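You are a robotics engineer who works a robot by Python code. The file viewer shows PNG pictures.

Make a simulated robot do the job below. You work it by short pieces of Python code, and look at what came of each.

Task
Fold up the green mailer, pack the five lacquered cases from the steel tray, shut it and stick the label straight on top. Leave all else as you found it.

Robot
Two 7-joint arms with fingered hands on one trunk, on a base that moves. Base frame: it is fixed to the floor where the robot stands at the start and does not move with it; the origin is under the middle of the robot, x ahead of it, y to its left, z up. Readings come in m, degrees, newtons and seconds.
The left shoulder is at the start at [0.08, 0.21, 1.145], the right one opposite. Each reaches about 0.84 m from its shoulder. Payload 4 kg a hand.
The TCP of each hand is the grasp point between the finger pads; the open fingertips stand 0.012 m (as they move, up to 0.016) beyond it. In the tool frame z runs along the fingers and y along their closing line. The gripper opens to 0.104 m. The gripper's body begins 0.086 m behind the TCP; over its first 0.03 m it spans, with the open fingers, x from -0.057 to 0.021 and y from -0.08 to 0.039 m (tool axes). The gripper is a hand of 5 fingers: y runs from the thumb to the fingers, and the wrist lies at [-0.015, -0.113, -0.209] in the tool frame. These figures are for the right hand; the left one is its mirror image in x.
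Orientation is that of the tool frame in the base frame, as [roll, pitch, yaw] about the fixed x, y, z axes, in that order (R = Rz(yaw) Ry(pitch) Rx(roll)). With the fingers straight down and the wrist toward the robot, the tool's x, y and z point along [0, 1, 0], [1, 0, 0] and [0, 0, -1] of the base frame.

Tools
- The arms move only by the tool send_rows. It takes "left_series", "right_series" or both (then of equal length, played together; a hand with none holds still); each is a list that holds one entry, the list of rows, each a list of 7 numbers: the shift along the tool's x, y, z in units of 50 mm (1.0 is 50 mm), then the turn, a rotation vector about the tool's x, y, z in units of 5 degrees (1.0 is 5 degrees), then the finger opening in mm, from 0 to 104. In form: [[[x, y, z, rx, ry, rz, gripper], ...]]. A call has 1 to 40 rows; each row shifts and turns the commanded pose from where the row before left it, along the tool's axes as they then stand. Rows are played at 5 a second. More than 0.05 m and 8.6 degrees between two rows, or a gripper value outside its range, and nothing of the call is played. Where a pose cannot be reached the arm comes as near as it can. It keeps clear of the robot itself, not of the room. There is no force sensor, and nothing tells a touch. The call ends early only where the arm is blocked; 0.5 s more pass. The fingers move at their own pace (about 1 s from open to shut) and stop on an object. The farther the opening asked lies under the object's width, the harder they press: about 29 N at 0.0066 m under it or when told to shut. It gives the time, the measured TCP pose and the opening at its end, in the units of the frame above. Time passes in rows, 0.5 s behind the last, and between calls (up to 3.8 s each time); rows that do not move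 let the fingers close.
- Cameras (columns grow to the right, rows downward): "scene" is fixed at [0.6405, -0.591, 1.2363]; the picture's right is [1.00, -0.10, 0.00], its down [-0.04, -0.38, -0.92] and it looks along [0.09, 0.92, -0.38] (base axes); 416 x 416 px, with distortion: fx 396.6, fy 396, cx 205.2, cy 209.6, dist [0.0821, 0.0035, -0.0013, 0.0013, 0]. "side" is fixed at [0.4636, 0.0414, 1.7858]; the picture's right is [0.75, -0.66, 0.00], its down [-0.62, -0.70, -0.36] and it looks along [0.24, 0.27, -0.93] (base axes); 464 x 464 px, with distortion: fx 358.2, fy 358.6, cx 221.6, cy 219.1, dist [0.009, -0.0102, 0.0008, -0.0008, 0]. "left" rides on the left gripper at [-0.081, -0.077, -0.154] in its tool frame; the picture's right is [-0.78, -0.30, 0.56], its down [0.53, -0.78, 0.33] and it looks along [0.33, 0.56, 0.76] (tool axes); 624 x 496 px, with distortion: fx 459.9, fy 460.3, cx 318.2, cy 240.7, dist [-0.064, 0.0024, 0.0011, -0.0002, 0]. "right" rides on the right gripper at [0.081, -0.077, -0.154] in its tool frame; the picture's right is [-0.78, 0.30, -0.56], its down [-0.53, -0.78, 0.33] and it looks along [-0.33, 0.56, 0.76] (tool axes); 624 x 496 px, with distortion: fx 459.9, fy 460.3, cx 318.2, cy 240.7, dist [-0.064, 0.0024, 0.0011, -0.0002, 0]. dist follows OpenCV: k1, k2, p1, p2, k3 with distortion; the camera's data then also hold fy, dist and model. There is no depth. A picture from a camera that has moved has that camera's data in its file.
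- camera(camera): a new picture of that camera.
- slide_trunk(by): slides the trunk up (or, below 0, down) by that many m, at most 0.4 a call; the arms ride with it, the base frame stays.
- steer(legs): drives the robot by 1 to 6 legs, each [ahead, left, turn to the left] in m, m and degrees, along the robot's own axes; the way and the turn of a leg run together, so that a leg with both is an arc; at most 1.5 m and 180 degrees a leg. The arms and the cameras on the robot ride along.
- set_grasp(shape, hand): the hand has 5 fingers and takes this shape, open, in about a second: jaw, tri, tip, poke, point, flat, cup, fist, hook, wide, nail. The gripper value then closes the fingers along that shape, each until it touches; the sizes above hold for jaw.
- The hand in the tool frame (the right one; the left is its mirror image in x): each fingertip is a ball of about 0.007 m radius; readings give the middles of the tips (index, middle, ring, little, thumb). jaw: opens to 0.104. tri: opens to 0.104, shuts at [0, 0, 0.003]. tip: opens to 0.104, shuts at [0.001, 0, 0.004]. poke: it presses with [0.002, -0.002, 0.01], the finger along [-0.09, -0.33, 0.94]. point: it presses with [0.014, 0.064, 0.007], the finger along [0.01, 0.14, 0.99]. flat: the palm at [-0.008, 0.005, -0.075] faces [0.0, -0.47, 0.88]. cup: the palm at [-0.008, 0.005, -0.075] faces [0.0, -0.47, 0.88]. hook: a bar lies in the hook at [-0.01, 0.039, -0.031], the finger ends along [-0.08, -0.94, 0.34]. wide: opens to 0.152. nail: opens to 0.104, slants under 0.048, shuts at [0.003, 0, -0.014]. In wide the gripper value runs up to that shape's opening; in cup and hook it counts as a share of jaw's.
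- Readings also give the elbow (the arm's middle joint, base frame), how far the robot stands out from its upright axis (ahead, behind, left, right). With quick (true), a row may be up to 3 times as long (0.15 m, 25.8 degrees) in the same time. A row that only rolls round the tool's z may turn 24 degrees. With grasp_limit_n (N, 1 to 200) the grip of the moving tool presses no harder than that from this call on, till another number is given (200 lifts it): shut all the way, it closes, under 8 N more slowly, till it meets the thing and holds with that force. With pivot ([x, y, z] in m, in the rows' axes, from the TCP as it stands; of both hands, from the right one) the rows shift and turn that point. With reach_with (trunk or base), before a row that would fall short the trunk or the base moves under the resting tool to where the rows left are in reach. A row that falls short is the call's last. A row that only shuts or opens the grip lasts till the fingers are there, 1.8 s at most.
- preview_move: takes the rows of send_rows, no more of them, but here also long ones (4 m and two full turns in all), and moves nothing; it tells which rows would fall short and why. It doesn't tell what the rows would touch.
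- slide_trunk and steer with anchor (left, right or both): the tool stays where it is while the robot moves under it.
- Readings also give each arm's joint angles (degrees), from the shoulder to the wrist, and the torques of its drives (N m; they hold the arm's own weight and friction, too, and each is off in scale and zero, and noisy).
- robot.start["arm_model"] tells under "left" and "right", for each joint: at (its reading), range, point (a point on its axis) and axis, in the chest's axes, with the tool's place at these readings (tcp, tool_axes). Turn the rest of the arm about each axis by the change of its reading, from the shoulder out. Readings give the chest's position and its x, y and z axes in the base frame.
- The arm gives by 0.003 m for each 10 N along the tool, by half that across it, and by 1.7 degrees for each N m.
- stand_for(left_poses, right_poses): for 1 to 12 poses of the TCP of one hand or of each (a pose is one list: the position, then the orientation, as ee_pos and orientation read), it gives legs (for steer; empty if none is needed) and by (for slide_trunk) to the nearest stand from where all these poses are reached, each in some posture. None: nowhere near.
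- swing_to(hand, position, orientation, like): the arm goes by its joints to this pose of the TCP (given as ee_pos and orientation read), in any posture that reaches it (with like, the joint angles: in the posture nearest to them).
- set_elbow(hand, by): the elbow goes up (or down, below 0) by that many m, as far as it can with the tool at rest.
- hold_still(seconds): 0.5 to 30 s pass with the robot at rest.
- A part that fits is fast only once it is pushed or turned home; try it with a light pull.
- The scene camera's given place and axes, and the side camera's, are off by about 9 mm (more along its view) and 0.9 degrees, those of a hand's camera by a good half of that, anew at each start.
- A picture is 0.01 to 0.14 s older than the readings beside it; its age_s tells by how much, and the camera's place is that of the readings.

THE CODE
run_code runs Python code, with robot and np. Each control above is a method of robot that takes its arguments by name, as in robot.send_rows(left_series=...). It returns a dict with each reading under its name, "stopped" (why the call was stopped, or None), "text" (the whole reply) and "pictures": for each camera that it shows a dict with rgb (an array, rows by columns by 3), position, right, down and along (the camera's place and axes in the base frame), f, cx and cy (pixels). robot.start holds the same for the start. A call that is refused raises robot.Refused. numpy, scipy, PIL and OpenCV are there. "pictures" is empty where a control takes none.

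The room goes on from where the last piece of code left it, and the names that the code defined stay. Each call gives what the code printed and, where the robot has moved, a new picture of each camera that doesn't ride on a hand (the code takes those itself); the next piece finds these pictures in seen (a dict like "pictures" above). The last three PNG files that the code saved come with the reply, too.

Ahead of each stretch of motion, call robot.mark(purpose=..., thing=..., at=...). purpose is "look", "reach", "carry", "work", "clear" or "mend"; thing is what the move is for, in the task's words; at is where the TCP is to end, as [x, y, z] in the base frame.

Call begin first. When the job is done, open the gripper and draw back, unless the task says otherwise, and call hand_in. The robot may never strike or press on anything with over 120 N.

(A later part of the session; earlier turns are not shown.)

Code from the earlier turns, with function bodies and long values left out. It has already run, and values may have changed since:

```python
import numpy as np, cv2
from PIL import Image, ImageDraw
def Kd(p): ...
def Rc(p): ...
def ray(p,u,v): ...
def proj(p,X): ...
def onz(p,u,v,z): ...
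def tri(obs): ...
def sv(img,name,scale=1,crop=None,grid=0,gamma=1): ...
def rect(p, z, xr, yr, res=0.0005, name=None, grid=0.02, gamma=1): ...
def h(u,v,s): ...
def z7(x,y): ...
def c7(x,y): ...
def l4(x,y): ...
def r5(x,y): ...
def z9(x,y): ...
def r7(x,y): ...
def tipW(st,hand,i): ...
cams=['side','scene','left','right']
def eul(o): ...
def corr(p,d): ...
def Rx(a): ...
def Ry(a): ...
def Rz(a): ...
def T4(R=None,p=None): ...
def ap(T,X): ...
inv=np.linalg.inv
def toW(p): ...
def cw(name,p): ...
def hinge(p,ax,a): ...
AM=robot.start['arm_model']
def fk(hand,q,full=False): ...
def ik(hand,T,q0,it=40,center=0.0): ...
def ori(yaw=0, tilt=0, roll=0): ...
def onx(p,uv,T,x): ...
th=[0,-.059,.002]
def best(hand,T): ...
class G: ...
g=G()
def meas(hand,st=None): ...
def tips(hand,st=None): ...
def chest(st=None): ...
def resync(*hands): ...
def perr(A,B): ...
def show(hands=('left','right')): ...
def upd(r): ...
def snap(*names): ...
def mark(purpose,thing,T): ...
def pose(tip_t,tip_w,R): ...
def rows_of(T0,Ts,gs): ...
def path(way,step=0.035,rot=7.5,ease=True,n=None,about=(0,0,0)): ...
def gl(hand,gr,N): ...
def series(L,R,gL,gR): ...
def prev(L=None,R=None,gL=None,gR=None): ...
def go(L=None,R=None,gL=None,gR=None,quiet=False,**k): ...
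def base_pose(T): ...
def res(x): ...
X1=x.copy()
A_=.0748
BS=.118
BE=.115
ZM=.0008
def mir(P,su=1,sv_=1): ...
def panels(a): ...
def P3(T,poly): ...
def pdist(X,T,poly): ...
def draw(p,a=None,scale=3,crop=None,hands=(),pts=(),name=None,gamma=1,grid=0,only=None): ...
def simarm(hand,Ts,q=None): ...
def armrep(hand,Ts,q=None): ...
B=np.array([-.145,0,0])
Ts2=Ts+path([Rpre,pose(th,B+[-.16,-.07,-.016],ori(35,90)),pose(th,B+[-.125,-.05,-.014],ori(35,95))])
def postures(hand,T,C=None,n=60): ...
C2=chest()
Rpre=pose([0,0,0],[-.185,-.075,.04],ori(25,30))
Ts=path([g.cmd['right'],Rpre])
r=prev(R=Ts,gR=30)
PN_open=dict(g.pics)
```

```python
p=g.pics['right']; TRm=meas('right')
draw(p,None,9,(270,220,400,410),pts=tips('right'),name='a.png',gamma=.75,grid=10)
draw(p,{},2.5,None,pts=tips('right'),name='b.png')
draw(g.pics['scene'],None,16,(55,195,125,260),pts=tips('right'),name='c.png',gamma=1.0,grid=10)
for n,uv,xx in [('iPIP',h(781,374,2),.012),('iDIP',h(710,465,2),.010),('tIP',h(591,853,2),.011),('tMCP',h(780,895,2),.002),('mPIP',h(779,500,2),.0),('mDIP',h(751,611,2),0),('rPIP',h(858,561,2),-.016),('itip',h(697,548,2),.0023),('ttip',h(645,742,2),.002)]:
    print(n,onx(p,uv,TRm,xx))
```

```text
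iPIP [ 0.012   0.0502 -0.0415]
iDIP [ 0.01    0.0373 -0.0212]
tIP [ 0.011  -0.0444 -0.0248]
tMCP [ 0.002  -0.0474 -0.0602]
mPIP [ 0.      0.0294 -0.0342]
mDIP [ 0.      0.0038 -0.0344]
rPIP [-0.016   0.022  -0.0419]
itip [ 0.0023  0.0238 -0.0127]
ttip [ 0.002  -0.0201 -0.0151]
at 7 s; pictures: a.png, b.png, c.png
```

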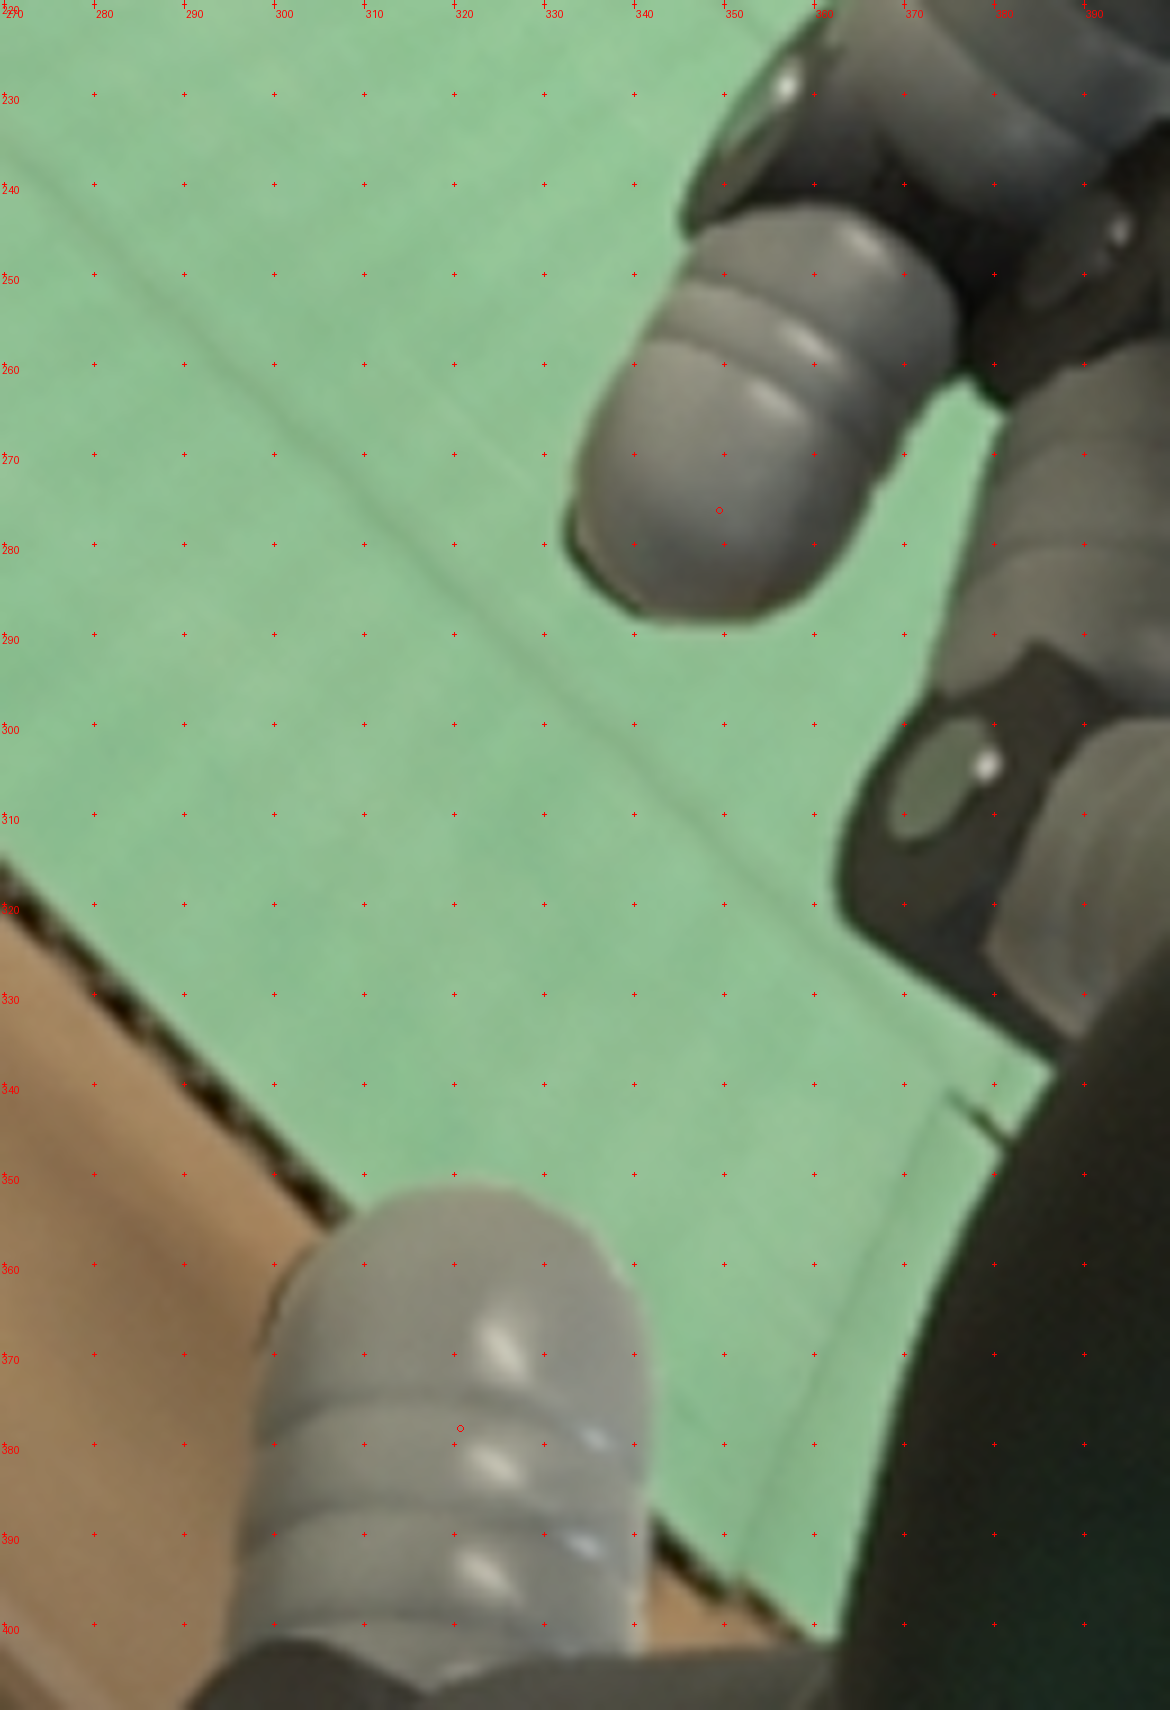

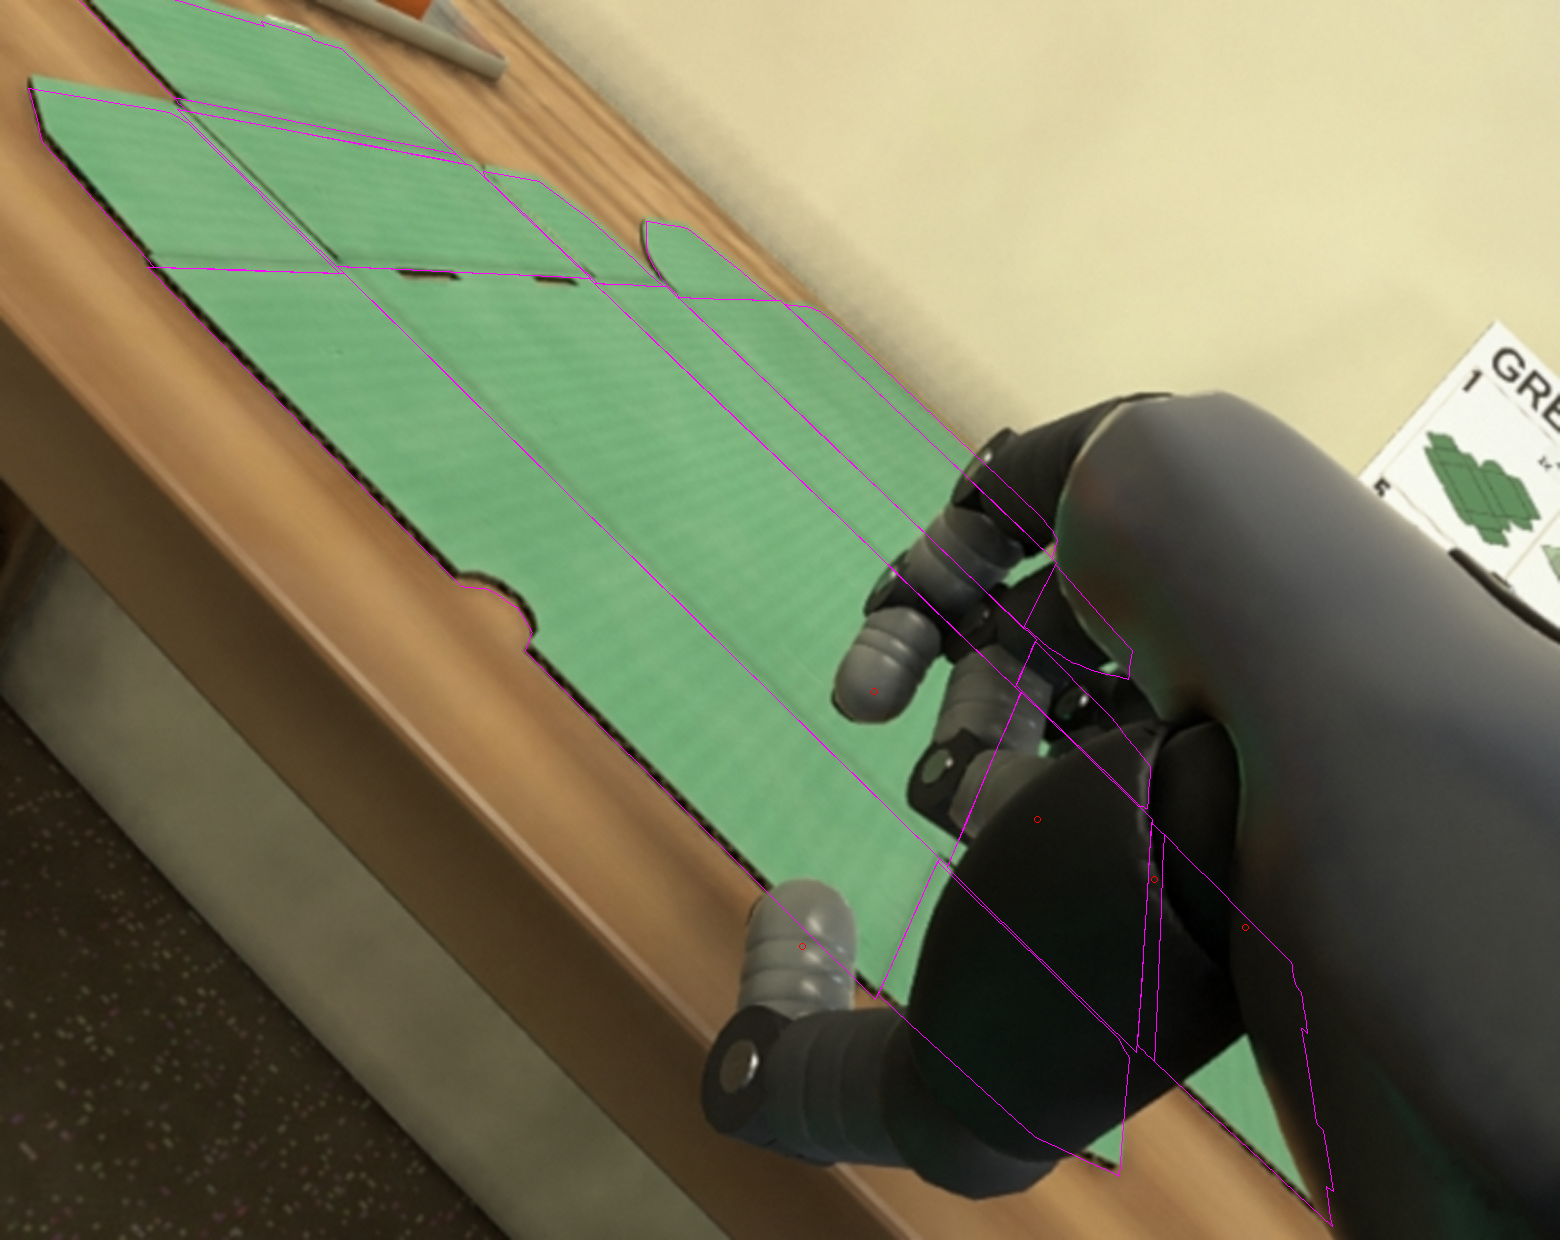

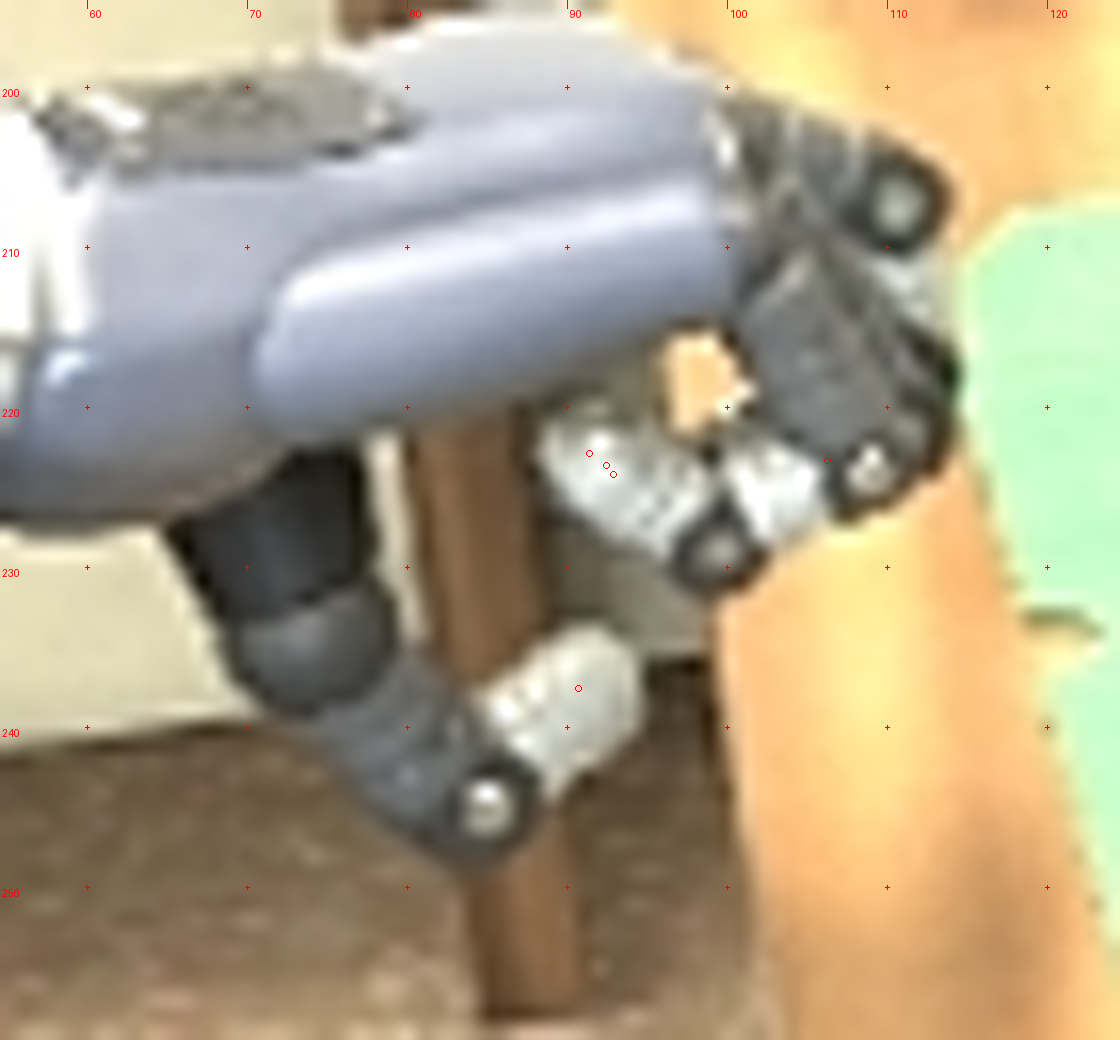

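```python
Lhold=pose([0,0,0],[.015,.05,.0125],ori(-65,0))
Lup=pose([0,0,0],[.005,.065,.06],ori(-65,0))
for q,m,e in postures('left',Lup,None,40)[::2]: print(q.round(0),round(m),e.round(2))
Ts=path([g.cmd['left'],pose([0,0,0],[-.1,.16,.17],ori(-45,0)),Lup]); armrep('left',Ts); r=prev(L=Ts,gL=50)
for o in simarm('left',Ts): print(o[0].round(0),round(o[1],4),o[3].round(2))
```

```text
[-36.  55.  63.  70. -10. -94. -82.] 21 [-0.3   0.05  0.21]
[-30.  48.  48.  70.   2. -95. -74.] 20 [-0.3   0.09  0.18]
[-25.  44.  35.  70.  11. -94. -68.] 21 [-0.31  0.12  0.17]
[  7.  41. -21.  70.  43. -84. -49.] 31 [-0.3   0.24  0.16]
[ 11.  42. -27.  70.  46. -83. -47.] 32 [-0.3   0.26  0.16]
[  22.   98. -132.   70.  155.  -27.  -59.] 9 [-0.21  0.33  0.45]
[  26.   92. -121.   70.  -47.   31.  133.] 26 [-0.22  0.36  0.41]
[  28.   88. -114.   70.  122.  -35.  -41.] 33 [-0.22  0.37  0.39]
left rows 17 maxerr 0.2771 minmargin 0.0 q end [-107.  -62.   91.   90.   76.  -54.  -24.] elbow [-0.42  0.47  0.25] min elbow z 0.254
preview: left hand would fall short: row 9, 10, 11, 12, 13, 14, 15, 16, 17 (row 9: joint 1, 2 at its end (1 is at the shoulder); short by 0.03 m and 4.0 degrees; another posture of the arm reaches the last pose; with reach_with the robot looks for a place from which the rows are in reach)
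left fingertips at the last pose, as now bent (base frame): [[0.665, 0.362, 0.879], [0.679, 0.372, 0.878], [0.693, 0.382, 0.882], [0.703, 0.393, 0.901], [0.597, 0.458, 0.88]]
[ -66.  -66.  142.  134.  100. -106.   11.] 0.0044 [-0.6   0.45  0.26]
[ -72.  -66.  139.  135.   97. -105.   13.] 0.0032 [-0.57  0.46  0.26]
[ -79.  -66.  135.  135.   93. -103.   15.] 0.0018 [-0.54  0.47  0.26]
[ -86.  -66.  130.  135.   88. -100.   15.] 0.0 [-0.51  0.48  0.26]
[-92. -65. 126. 133.  83. -97.  15.] 0.0 [-0.49  0.48  0.26]
[-98. -65. 121. 131.  78. -93.  13.] 0.0 [-0.46  0.48  0.26]
[-103.  -64.  117.  127.   75.  -90.   11.] 0.0 [-0.44  0.47  0.25]
[-107.  -65.  112.  123.   73.  -85.    9.] 0.0038 [-0.42  0.47  0.26]
[-107.  -66.  107.  119.   73.  -78.    6.] 0.0288 [-0.42  0.48  0.27]
[-107.  -66.  104.  115.   73.  -73.    2.] 0.0598 [-0.42  0.48  0.27]
[-107.  -66.  101.  110.   73.  -69.   -2.] 0.0933 [-0.42  0.48  0.27]
[-107.  -66.   98.  106.   74.  -65.   -6.] 0.128 [-0.42  0.48  0.27]
[-107.  -66.   95.  102.   74.  -61.  -10.] 0.1636 [-0.42  0.48  0.27]
[-107.  -66.   93.   98.   75.  -58.  -14.] 0.2003 [-0.42  0.48  0.27]
[-107.  -65.   91.   94.   76.  -56.  -18.] 0.2368 [-0.42  0.48  0.27]
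[-107.  -63.   91.   91.   76.  -54.  -22.] 0.2631 [-0.42  0.47  0.26]
[-107.  -62.   91.   90.   76.  -54.  -24.] 0.2771 [-0.42  0.47  0.25]
at 7 s; pictures: scene, side
```

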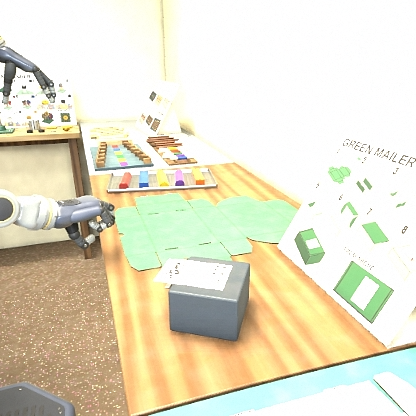

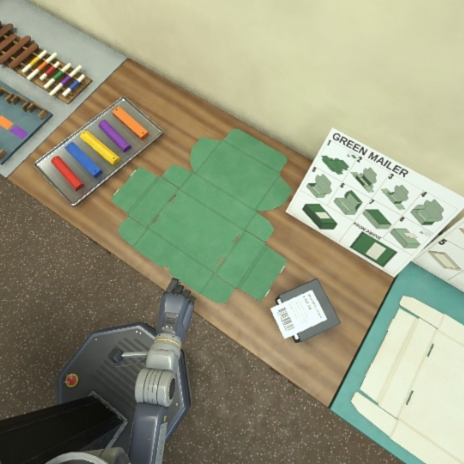

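```python
Lup=pose([0,0,0],[.0,.07,.09],ori(-65,0)); C=chest()
qg,e,m=ik('left',inv(C)@Lup,[25,50,-55,75,65,-72,-40.],40); print(qg.round(0),e,m)
q0=np.array(g.st['left_joint angles'])
zs=[]
for t in np.linspace(0,1,11):
    F,pts,_=fk('left',q0+(qg-q0)*t,True); F=C@F; print(round(t,1),F[:3,3].round(3),F[:3,2].round(2),ap(C,pts[3]).round(2)); zs.append(F[2,3])
if min(zs)>.07:
    p_,o_=base_pose(Lup); mark('reach','green mailer base',Lhold)
    try:
        upd(robot.swing_to(hand='left',position=p_,orientation=o_,like=[float(a) for a in qg])); g.cmd['left']=Lup; show()
        snap(); draw(g.pics['left'],{},2,name='a.png')
    except robot.Refused as e: print(e)
```

```text
[ 26.  53. -55.  73.  65. -75. -36.] 1.0659587798773767e-05 39.662778700723294
0.0 [-0.328  0.359  0.289] [-0.  0. -1.] [-0.61  0.45  0.26]
0.1 [-0.329  0.349  0.227] [-0.07 -0.33 -0.94] [-0.63  0.4   0.21]
0.2 [-0.319  0.314  0.168] [-0.1  -0.6  -0.79] [-0.63  0.34  0.17]
0.3 [-0.293  0.255  0.125] [-0.11 -0.78 -0.61] [-0.62  0.29  0.14]
0.4 [-0.251  0.183  0.108] [-0.15 -0.88 -0.45] [-0.58  0.24  0.11]
0.5 [-0.203  0.109  0.116] [-0.2  -0.9  -0.38] [-0.53  0.21  0.1 ]
0.6 [-0.158  0.044  0.14 ] [-0.26 -0.88 -0.41] [-0.47  0.2   0.09]
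0.7 [-0.119 -0.004  0.161] [-0.28 -0.79 -0.54] [-0.41  0.21  0.1 ]
0.8 [-0.084 -0.025  0.16 ] [-0.23 -0.63 -0.74] [-0.35  0.23  0.12]
0.9 [-0.045 -0.006  0.133] [-0.12 -0.37 -0.92] [-0.31  0.28  0.16]
1.0 [-0.    0.07  0.09] [ 0. -0. -1.] [-0.28  0.33  0.2 ]
t 13.6 stopped None chest [-0.559  0.003  0.394]
left tcp [0.0003 0.0696 0.0901] err [ 0.3 -0.4  0.1] [-0.2  0.1  0.3] gap 0.1036 q [25.1, 51.7, -52.5, 74.1, 62.5, -76.8, -36.2] elbow [-0.281  0.322  0.201]
   tips [[0.0207, 0.0138, 0.0875], [0.0362, 0.0213, 0.086], [0.0511, 0.0274, 0.0912], [0.0632, 0.037, 0.1088], [-0.025, 0.1226, 0.0883]]
   tool tips [[-0.0054, 0.0592, 0.0027], [0.0118, 0.059, 0.0042], [0.0279, 0.0599, -0.0011], [0.0429, 0.0564, -0.0188], [-0.0003, -0.0587, 0.0017]] tau [0.3, 11.59, 3.63, 4.67, 0.42, 0.62, 0.07]
right tcp [-0.1826 -0.075   0.0404] err [ 2.4 -0.   0.4] [0.  0.1 0.2] gap 0.0297 q [-40.5, -33.8, 13.3, 121.2, -2.2, -21.4, 10.4] elbow [-0.627 -0.323  0.154]
   tips [[-0.1718, -0.0677, 0.0632], [-0.2033, -0.0949, 0.0781], [-0.2019, -0.1113, 0.085], [-0.2011, -0.1238, 0.0902], [-0.2086, -0.085, 0.0425]]
   tool tips [[0.0021, 0.0225, -0.0134], [-0.0091, -0.0048, -0.0463], [-0.0245, -0.0063, -0.0551], [-0.0362, -0.0077, -0.0619], [0.002, -0.0231, -0.0157]] tau [0.4, 0.37, 0.14, 6.9, -0.1, 1.29, -0.18]
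at 14 s; pictures: scene, side, a.png
```

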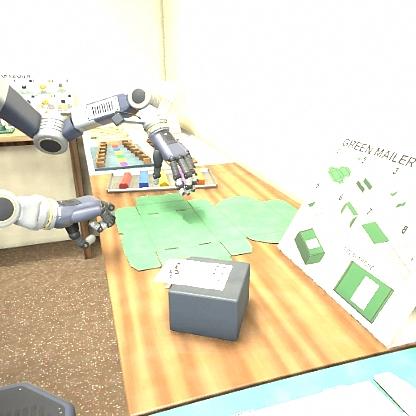

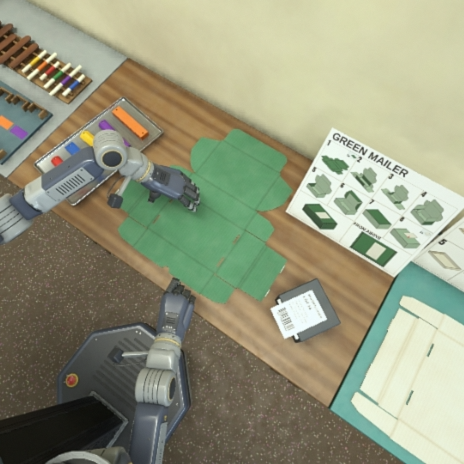

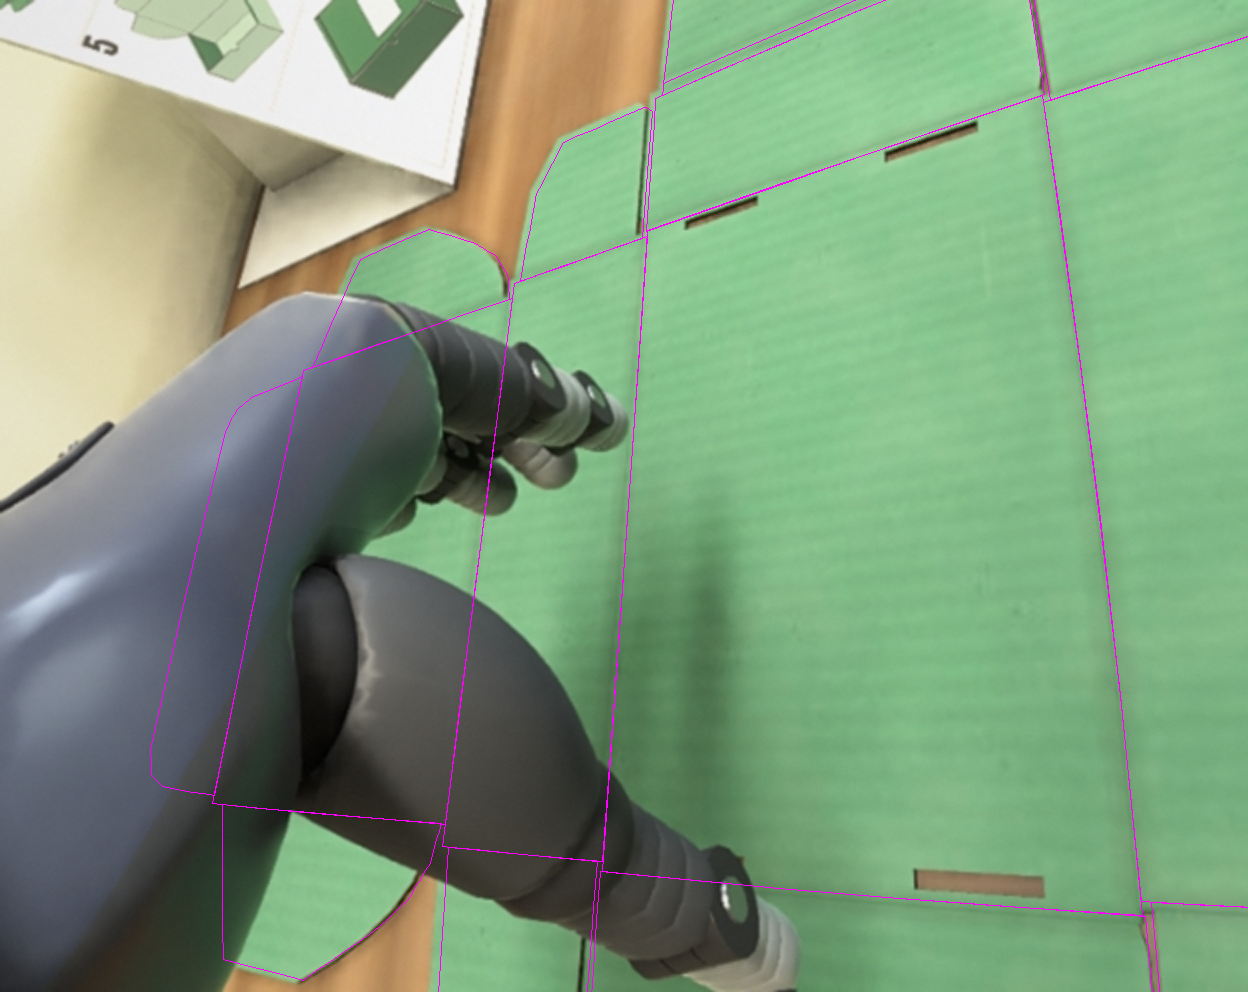

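```python
NT=np.array([.002,-.0205,-.0059])   # thumb nail edge, nail shape at 30 mm
L1=pose([0,0,0],[-.003,.05,.022],ori(-78,0))
R1=pose(NT,[-.153,-.05,.008],ori(0,6))
TL=path([g.cmd['left'],L1],n=8); TRr=path([g.cmd['right'],R1],n=8)
armrep('left',TL); armrep('right',TRr); r=prev(L=TL,R=TRr,gL=50)
if 'short' not in r['text']:
    mark('reach','green mailer front wall',R1)
    go(L=TL,R=TRr,gL=50); snap()
    draw(g.pics['right'],{},2,name='a.png',pts=[ap(meas('right'),NT)])
    draw(g.pics['left'],{},2,name='b.png',pts=tips('left'))
    draw(g.pics['scene'],{},7,(60,130,260,290),name='c.png',pts=list(tips('left'))+list(tips('right')),gamma=1.3)
```

```text
left rows 8 maxerr 0.0 minmargin 38.8 q end [ 21.  51. -56.  61.  70. -72. -56.] elbow [-0.27  0.31  0.2 ] min elbow z 0.196
right rows 8 maxerr 0.0 minmargin 26.0 q end [-26.  -1.  -7. 108. -24. -71.  34.] elbow [-0.5  -0.22  0.09] min elbow z 0.094
preview: every row is in reach
left fingertips at the last pose, as now bent (base frame): [[0.649, 0.341, 0.84], [0.665, 0.347, 0.839], [0.68, 0.354, 0.843], [0.693, 0.363, 0.862], [0.605, 0.449, 0.841]]
right fingertips at the last pose, as now bent (base frame): [[0.547, 0.274, 0.841], [0.521, 0.256, 0.872], [0.521, 0.24, 0.88], [0.522, 0.228, 0.887], [0.503, 0.263, 0.838]]
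t 16.1 stopped None chest [-0.558  0.003  0.394]
left tcp [-0.0027  0.0495  0.022 ] err [ 0.3 -0.5  0. ] [-0.2  0.1  0.1] gap 0.0495 q [19.8, 49.4, -52.9, 61.3, 67.7, -73.0, -56.2] elbow [-0.281  0.3    0.191]
   tips [[-0.0019, 0.0172, 0.0178], [0.015, 0.0207, 0.0177], [0.0309, 0.023, 0.0221], [0.0458, 0.025, 0.0344], [-0.0098, 0.0811, 0.0193]]
   tool tips [[-0.0059, 0.0317, 0.0043], [0.0113, 0.0318, 0.0044], [0.0273, 0.0329, 0.0], [0.0423, 0.0341, -0.0124], [-0.0003, -0.0324, 0.0026]] tau [0.1, 12.75, 3.45, 4.85, 0.68, 0.46, 0.02]
right tcp [-0.1309 -0.0513  0.0041] err [ 1.1  0.7 -0.2] [ 0.1 -0.1  0.1] gap 0.0297 q [-28.7, -1.1, -4.6, 108.2, -23.5, -70.5, 33.6] elbow [-0.504 -0.22   0.096]
   tips [[-0.1094, -0.049, 0.019], [-0.1405, -0.0605, 0.0496], [-0.1429, -0.0759, 0.0582], [-0.145, -0.0876, 0.0648], [-0.1555, -0.0494, 0.0173]]
   tool tips [[0.0022, 0.0229, -0.0125], [-0.0091, -0.0048, -0.0463], [-0.0245, -0.0063, -0.0551], [-0.0362, -0.0077, -0.0619], [0.002, -0.0231, -0.0157]] tau [0.6, 6.76, -0.29, 6.07, -0.55, 0.94, -0.19]
at 16 s; pictures: scene, side, a.png, b.png, c.png
```

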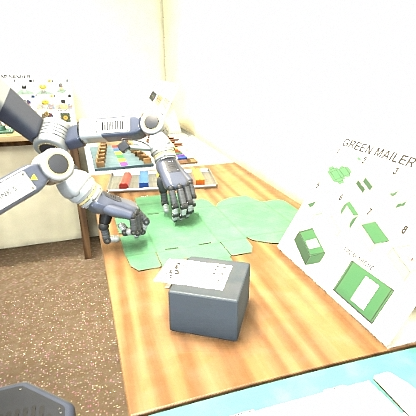

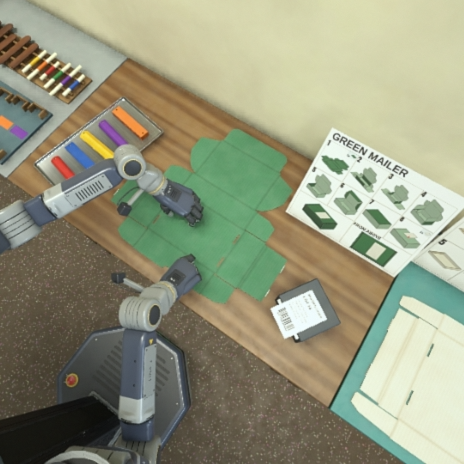

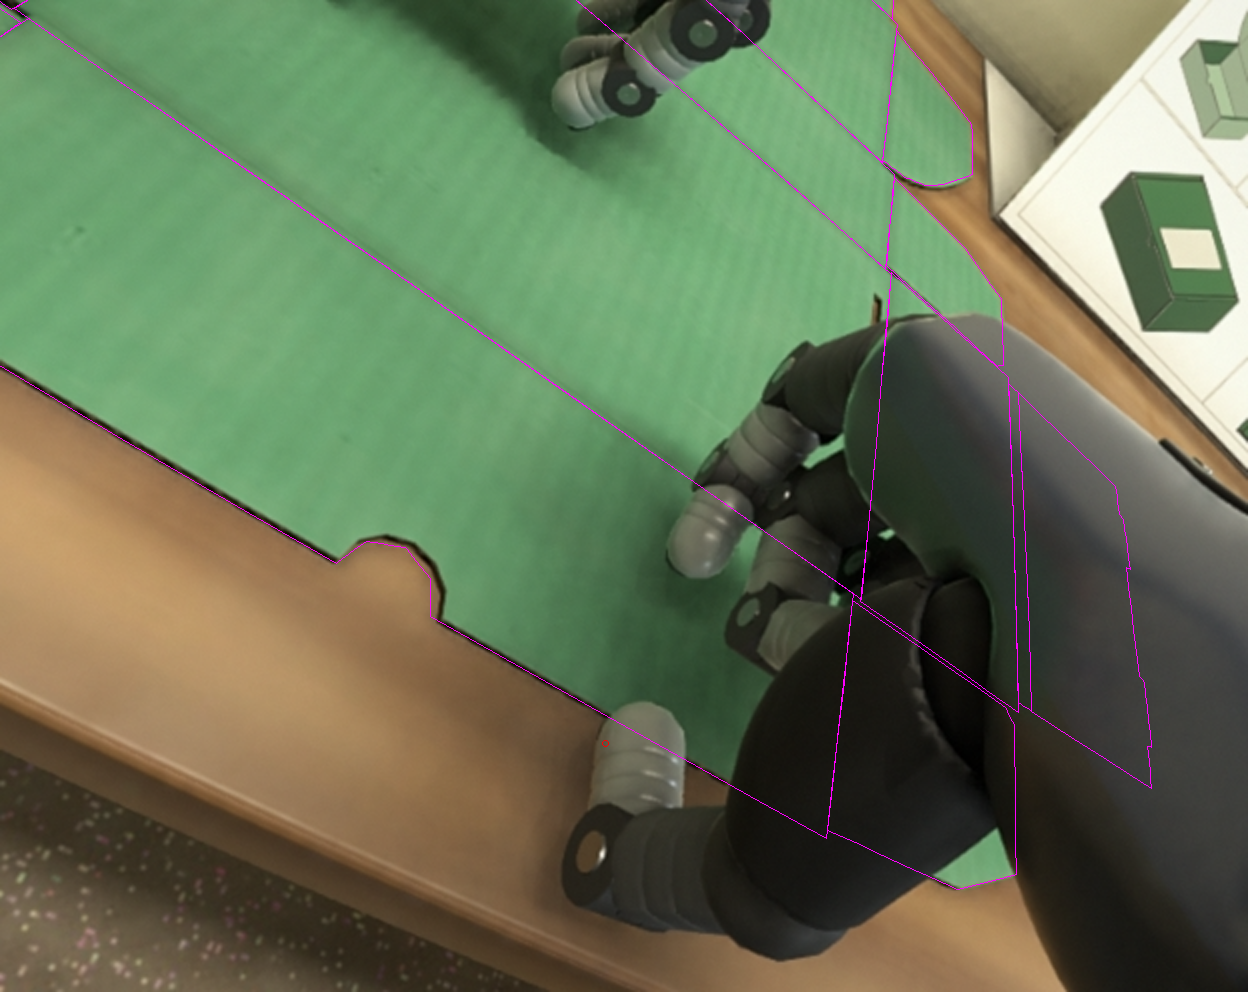

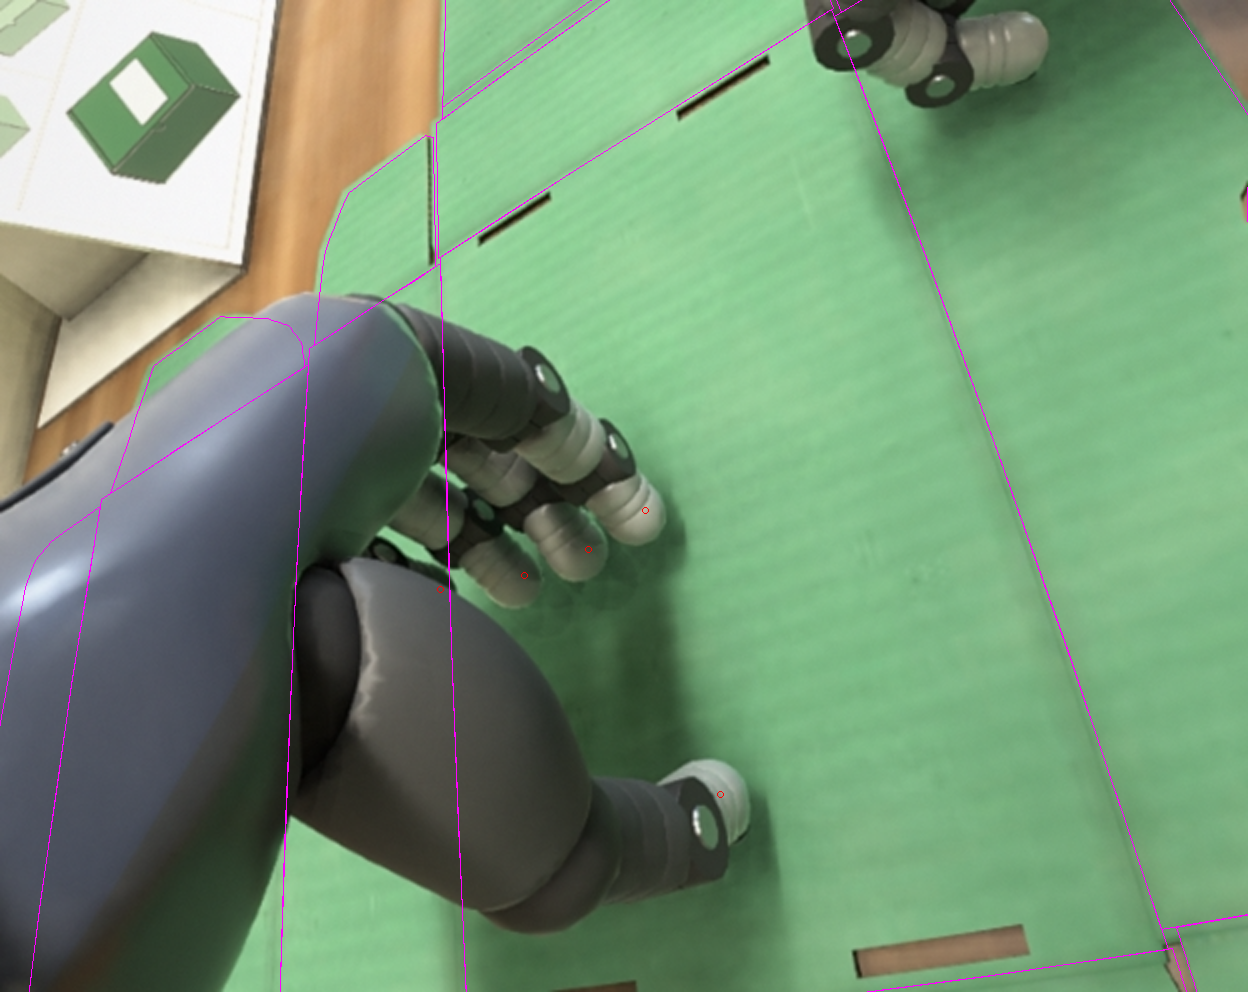

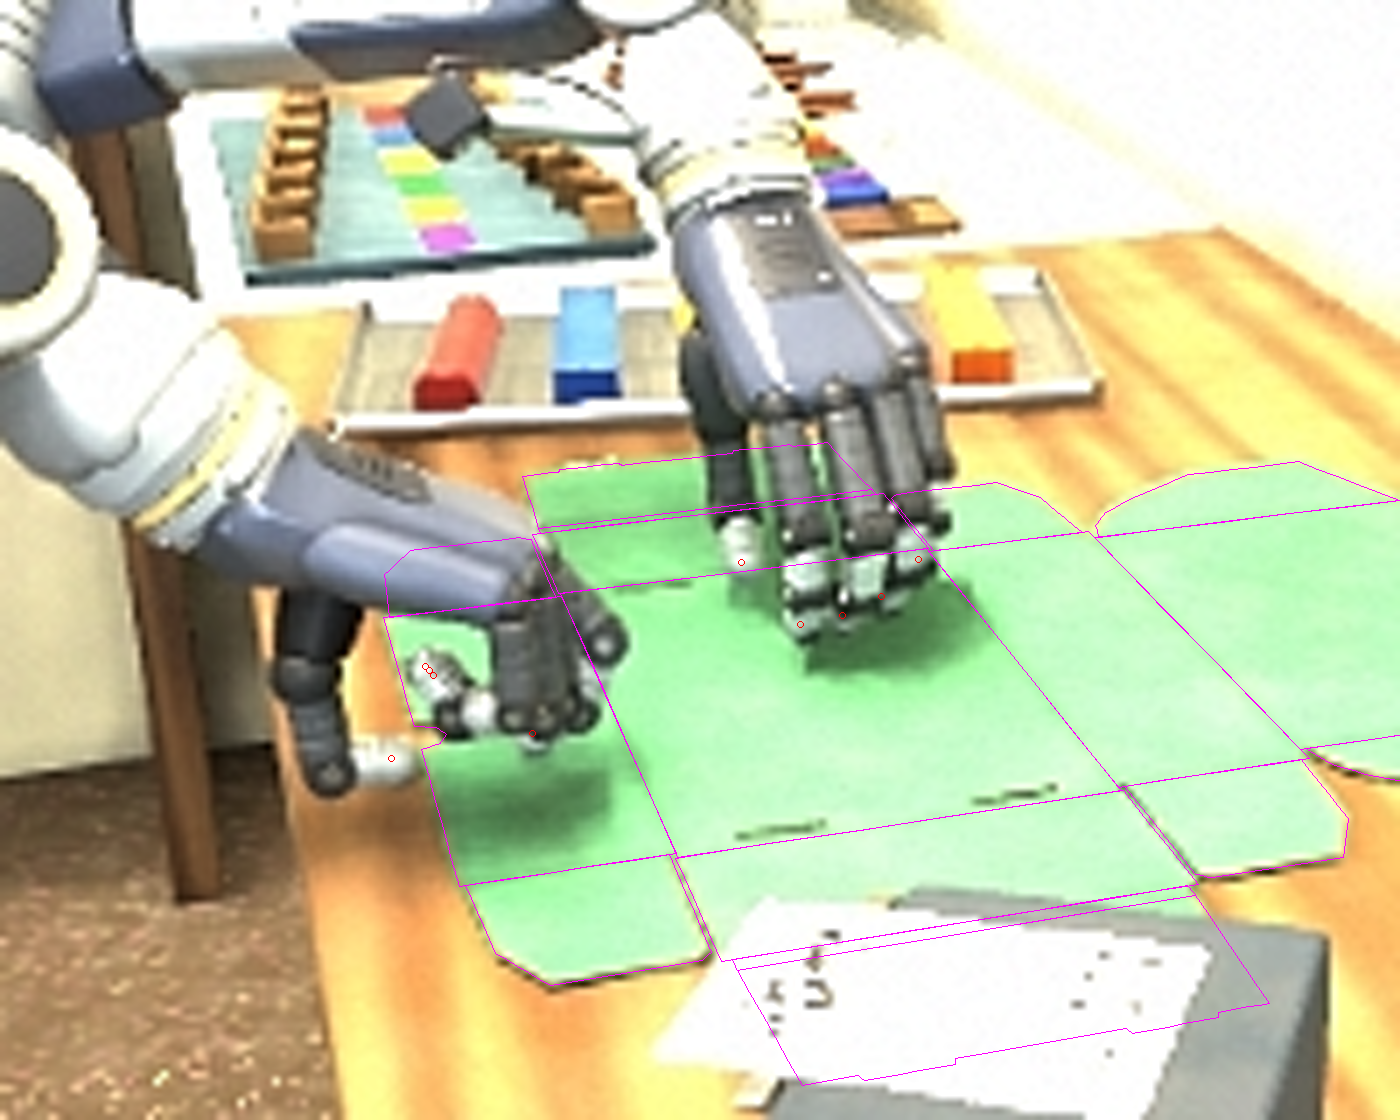

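```python
TRm=meas('right')
def sc7(x,y): return (60+(x+.5)/7-.5,130+(y+.5)/7-.5)
print('IP scene',onx(g.pics['scene'],sc7(329,775),TRm,-.009),'tip',onx(g.pics['scene'],sc7(398,764),TRm,.002))
n,p_,s_=[a for a in g.hist if a[0]=='scene'][2]; T_=meas('right',s_); pp=cw('scene',p_)
def sc16(x,y): return (55+(x+.5)/16-.5,195+(y+.5)/16-.5)
print('IP scene',onx(pp,sc16(486,807),T_,-.009),'tip',onx(pp,sc16(588,682),T_,.002), 'MCP',onx(pp,sc16(315,650),T_,0))
print('idx from left cam: DIP',onx(g.pics['left'],h(938,87,2),TRm,.010),'PIP',onx(g.pics['left'],h(854,46,2),TRm,.012),'tip',onx(g.pics['left'],h(1014,42,2),TRm,.002))
sv(g.pics['left']['rgb'],'a.png',10,(400,0,540,70),gamma=.7,grid=10)
sv(g.pics['right']['rgb'],'b.png',12,(265,0,365,85),gamma=.7,grid=10)
sv(g.pics['left']['rgb'],'c.png',12,(320,370,390,450),gamma=.7,grid=10)
```

```text
IP scene [-0.009  -0.0434 -0.0202] tip [ 0.002  -0.0215 -0.0132]
Traceback (most recent call last):
  File "code20", line 5, in <module>
    n,p_,s_=[a for a in g.hist if a[0]=='scene'][2]; T_=meas('right',s_); pp=cw('scene',p_)
                                                        ~~~~^^^^^^^^^^^^
KeyError: 'right_orientation'
at 16 s; pictures: none, as the robot has not moved
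```

```python
print(g.hist[-1][2].keys())
def snap(*names):
    for n in names or ('side','scene','left','right'):
        r=robot.camera(camera=n); g.pics[n]=cw(n,r['pictures'][n]); g.hist.append((n,r['pictures'][n],{k:v for k,v in g.st.items() if k!='pictures'}))
    return g.pics
print('idx from left cam: DIP',onx(g.pics['left'],h(938,87,2),TRm,.010),'PIP',onx(g.pics['left'],h(854,46,2),TRm,.012),'tip',onx(g.pics['left'],h(1014,42,2),TRm,.002))
sv(g.pics['left']['rgb'],'a.png',10,(400,0,540,70),gamma=.7,grid=10)
sv(g.pics['right']['rgb'],'b.png',12,(265,0,365,85),gamma=.7,grid=10)
sv(g.pics['left']['rgb'],'c.png',12,(320,370,390,450),gamma=.7,grid=10)
```

```text
dict_keys(['stopped', 'text', 'taken'])
idx from left cam: DIP [ 0.01    0.0413 -0.022 ] PIP [ 0.012   0.0539 -0.0429] tip [ 0.002   0.0236 -0.0168]
at 16 s; pictures: a.png, b.png, c.png
```

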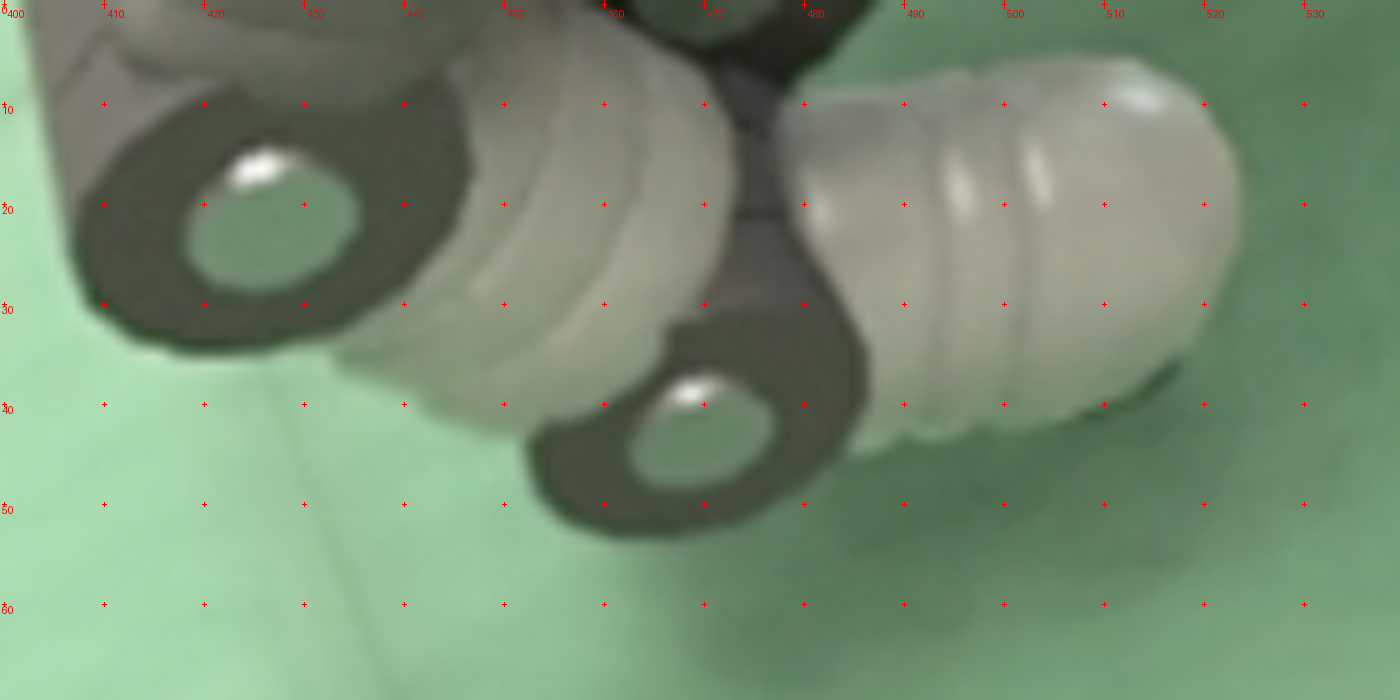

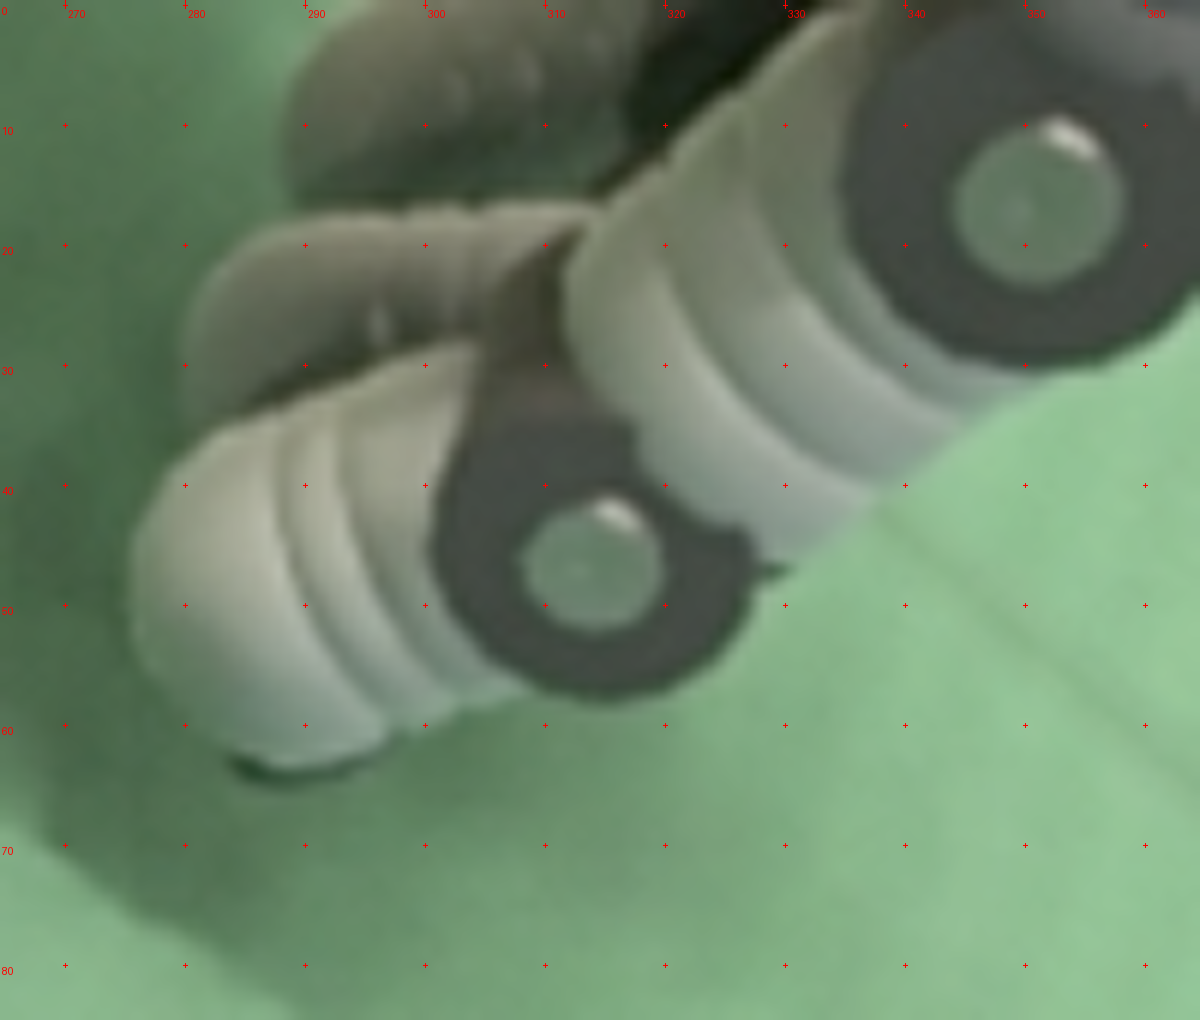

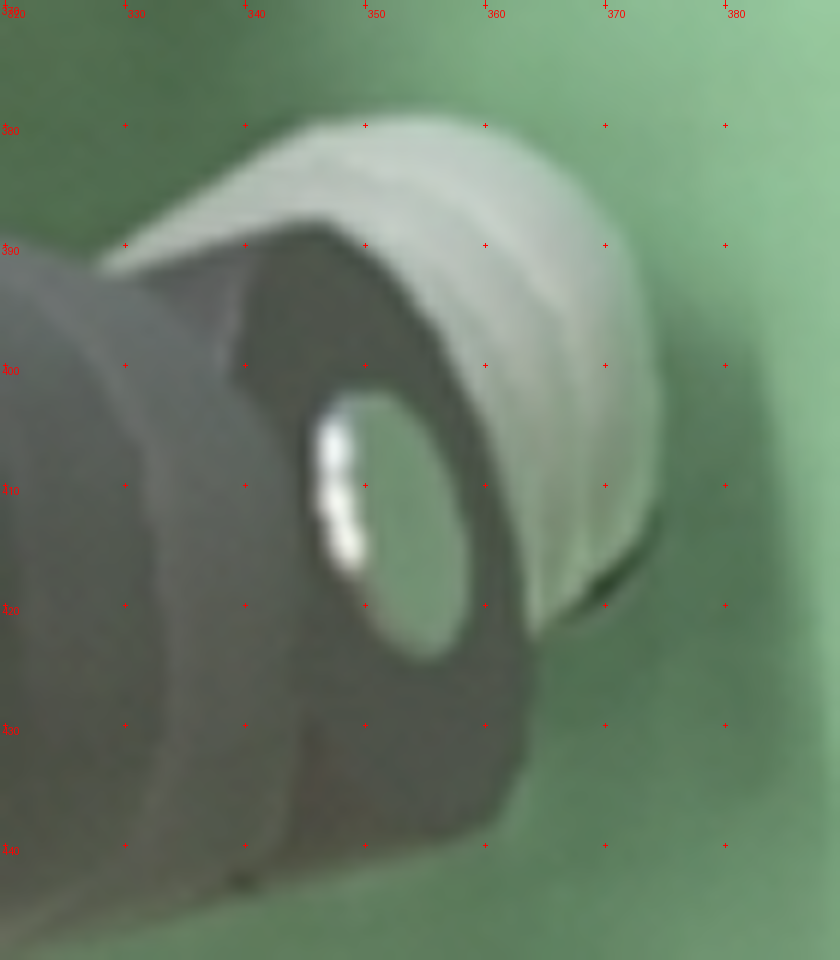

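```python
def force(hd,s0,s1=None,pt=(0,0,0)):
    s1=s1 or g.st; F,pts,axs=fk(hd,s1[hd+'_joint angles'],True); J=np.cross(axs,ap(F,pt)-pts)
    dt=np.array(s1[hd+'_joint torques'])-np.array(s0[hd+'_joint torques']); w=1/np.array([.3,.4,.2,.25,.08,.05,.05])
    f=np.linalg.lstsq(J*w[:,None],dt*w,rcond=None)[0]; return (chest()[:3,:3]@f).round(1),dt.round(2)   # force the hand exerts
s0=g.st; sfree=g.st
L2=pose([0,0,0],[-.003,.05,.0108],ori(-78,0)); R2=pose(NT,[-.151,-.05,-.0008],ori(0,6))
mark('work','green mailer front wall',R2)
go(L=path([g.cmd['left'],L2],n=4),R=path([g.cmd['right'],R2],n=4)); print(force('left',s0),force('right',s0,pt=NT))
snap('right','left'); draw(g.pics['right'],{},5,(200,220,420,480),name='a.png',pts=[ap(meas('right'),NT)],gamma=.8)
draw(g.pics['left'],{},2,name='b.png',pts=tips('left'))
```

```text
t 17.1 stopped None chest [-0.559  0.002  0.395]
left tcp [-0.0039  0.0495  0.0144] err [-0.9 -0.5  3.6] [-0.2 -0.   0. ] gap 0.0497 q [19.5, 48.7, -52.9, 60.3, 67.6, -72.1, -57.3] elbow [-0.28  0.3   0.19]
   tips [[-0.0031, 0.0172, 0.0102], [0.0138, 0.0207, 0.0101], [0.0296, 0.023, 0.0145], [0.0445, 0.025, 0.0269], [-0.011, 0.0811, 0.0117]]
   tool tips [[-0.0059, 0.0317, 0.0043], [0.0113, 0.0318, 0.0044], [0.0273, 0.0329, 0.0], [0.0423, 0.0341, -0.0124], [-0.0003, -0.0324, 0.0026]] tau [-0.34, 10.58, 2.49, 3.02, 0.15, 0.38, -0.09]
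right tcp [-0.1301 -0.0524 -0.0037] err [-0.1 -0.4  0.8] [ 0.1 -0.1  0.1] gap 0.0297 q [-28.6, -1.4, -4.6, 106.6, -23.6, -68.8, 34.3] elbow [-0.506 -0.22   0.092]
   tips [[-0.1087, -0.0501, 0.0112], [-0.1398, -0.0616, 0.0418], [-0.1421, -0.077, 0.0504], [-0.1442, -0.0887, 0.057], [-0.1547, -0.0505, 0.0095]]
   tool tips [[0.0022, 0.0229, -0.0125], [-0.0091, -0.0048, -0.0463], [-0.0245, -0.0063, -0.0551], [-0.0362, -0.0077, -0.0619], [0.002, -0.0231, -0.0157]] tau [0.43, 6.72, -0.13, 6.05, -0.59, 0.95, -0.14]
(array([ 0.9, -0.7, -5.9]), array([-0.44, -2.17, -0.96, -1.83, -0.53, -0.08, -0.11])) (array([ 0.2, -0. , -0.1]), array([-0.17, -0.04,  0.16, -0.02, -0.04,  0.01,  0.05]))
at 17 s; pictures: scene, side, a.png, b.png
```

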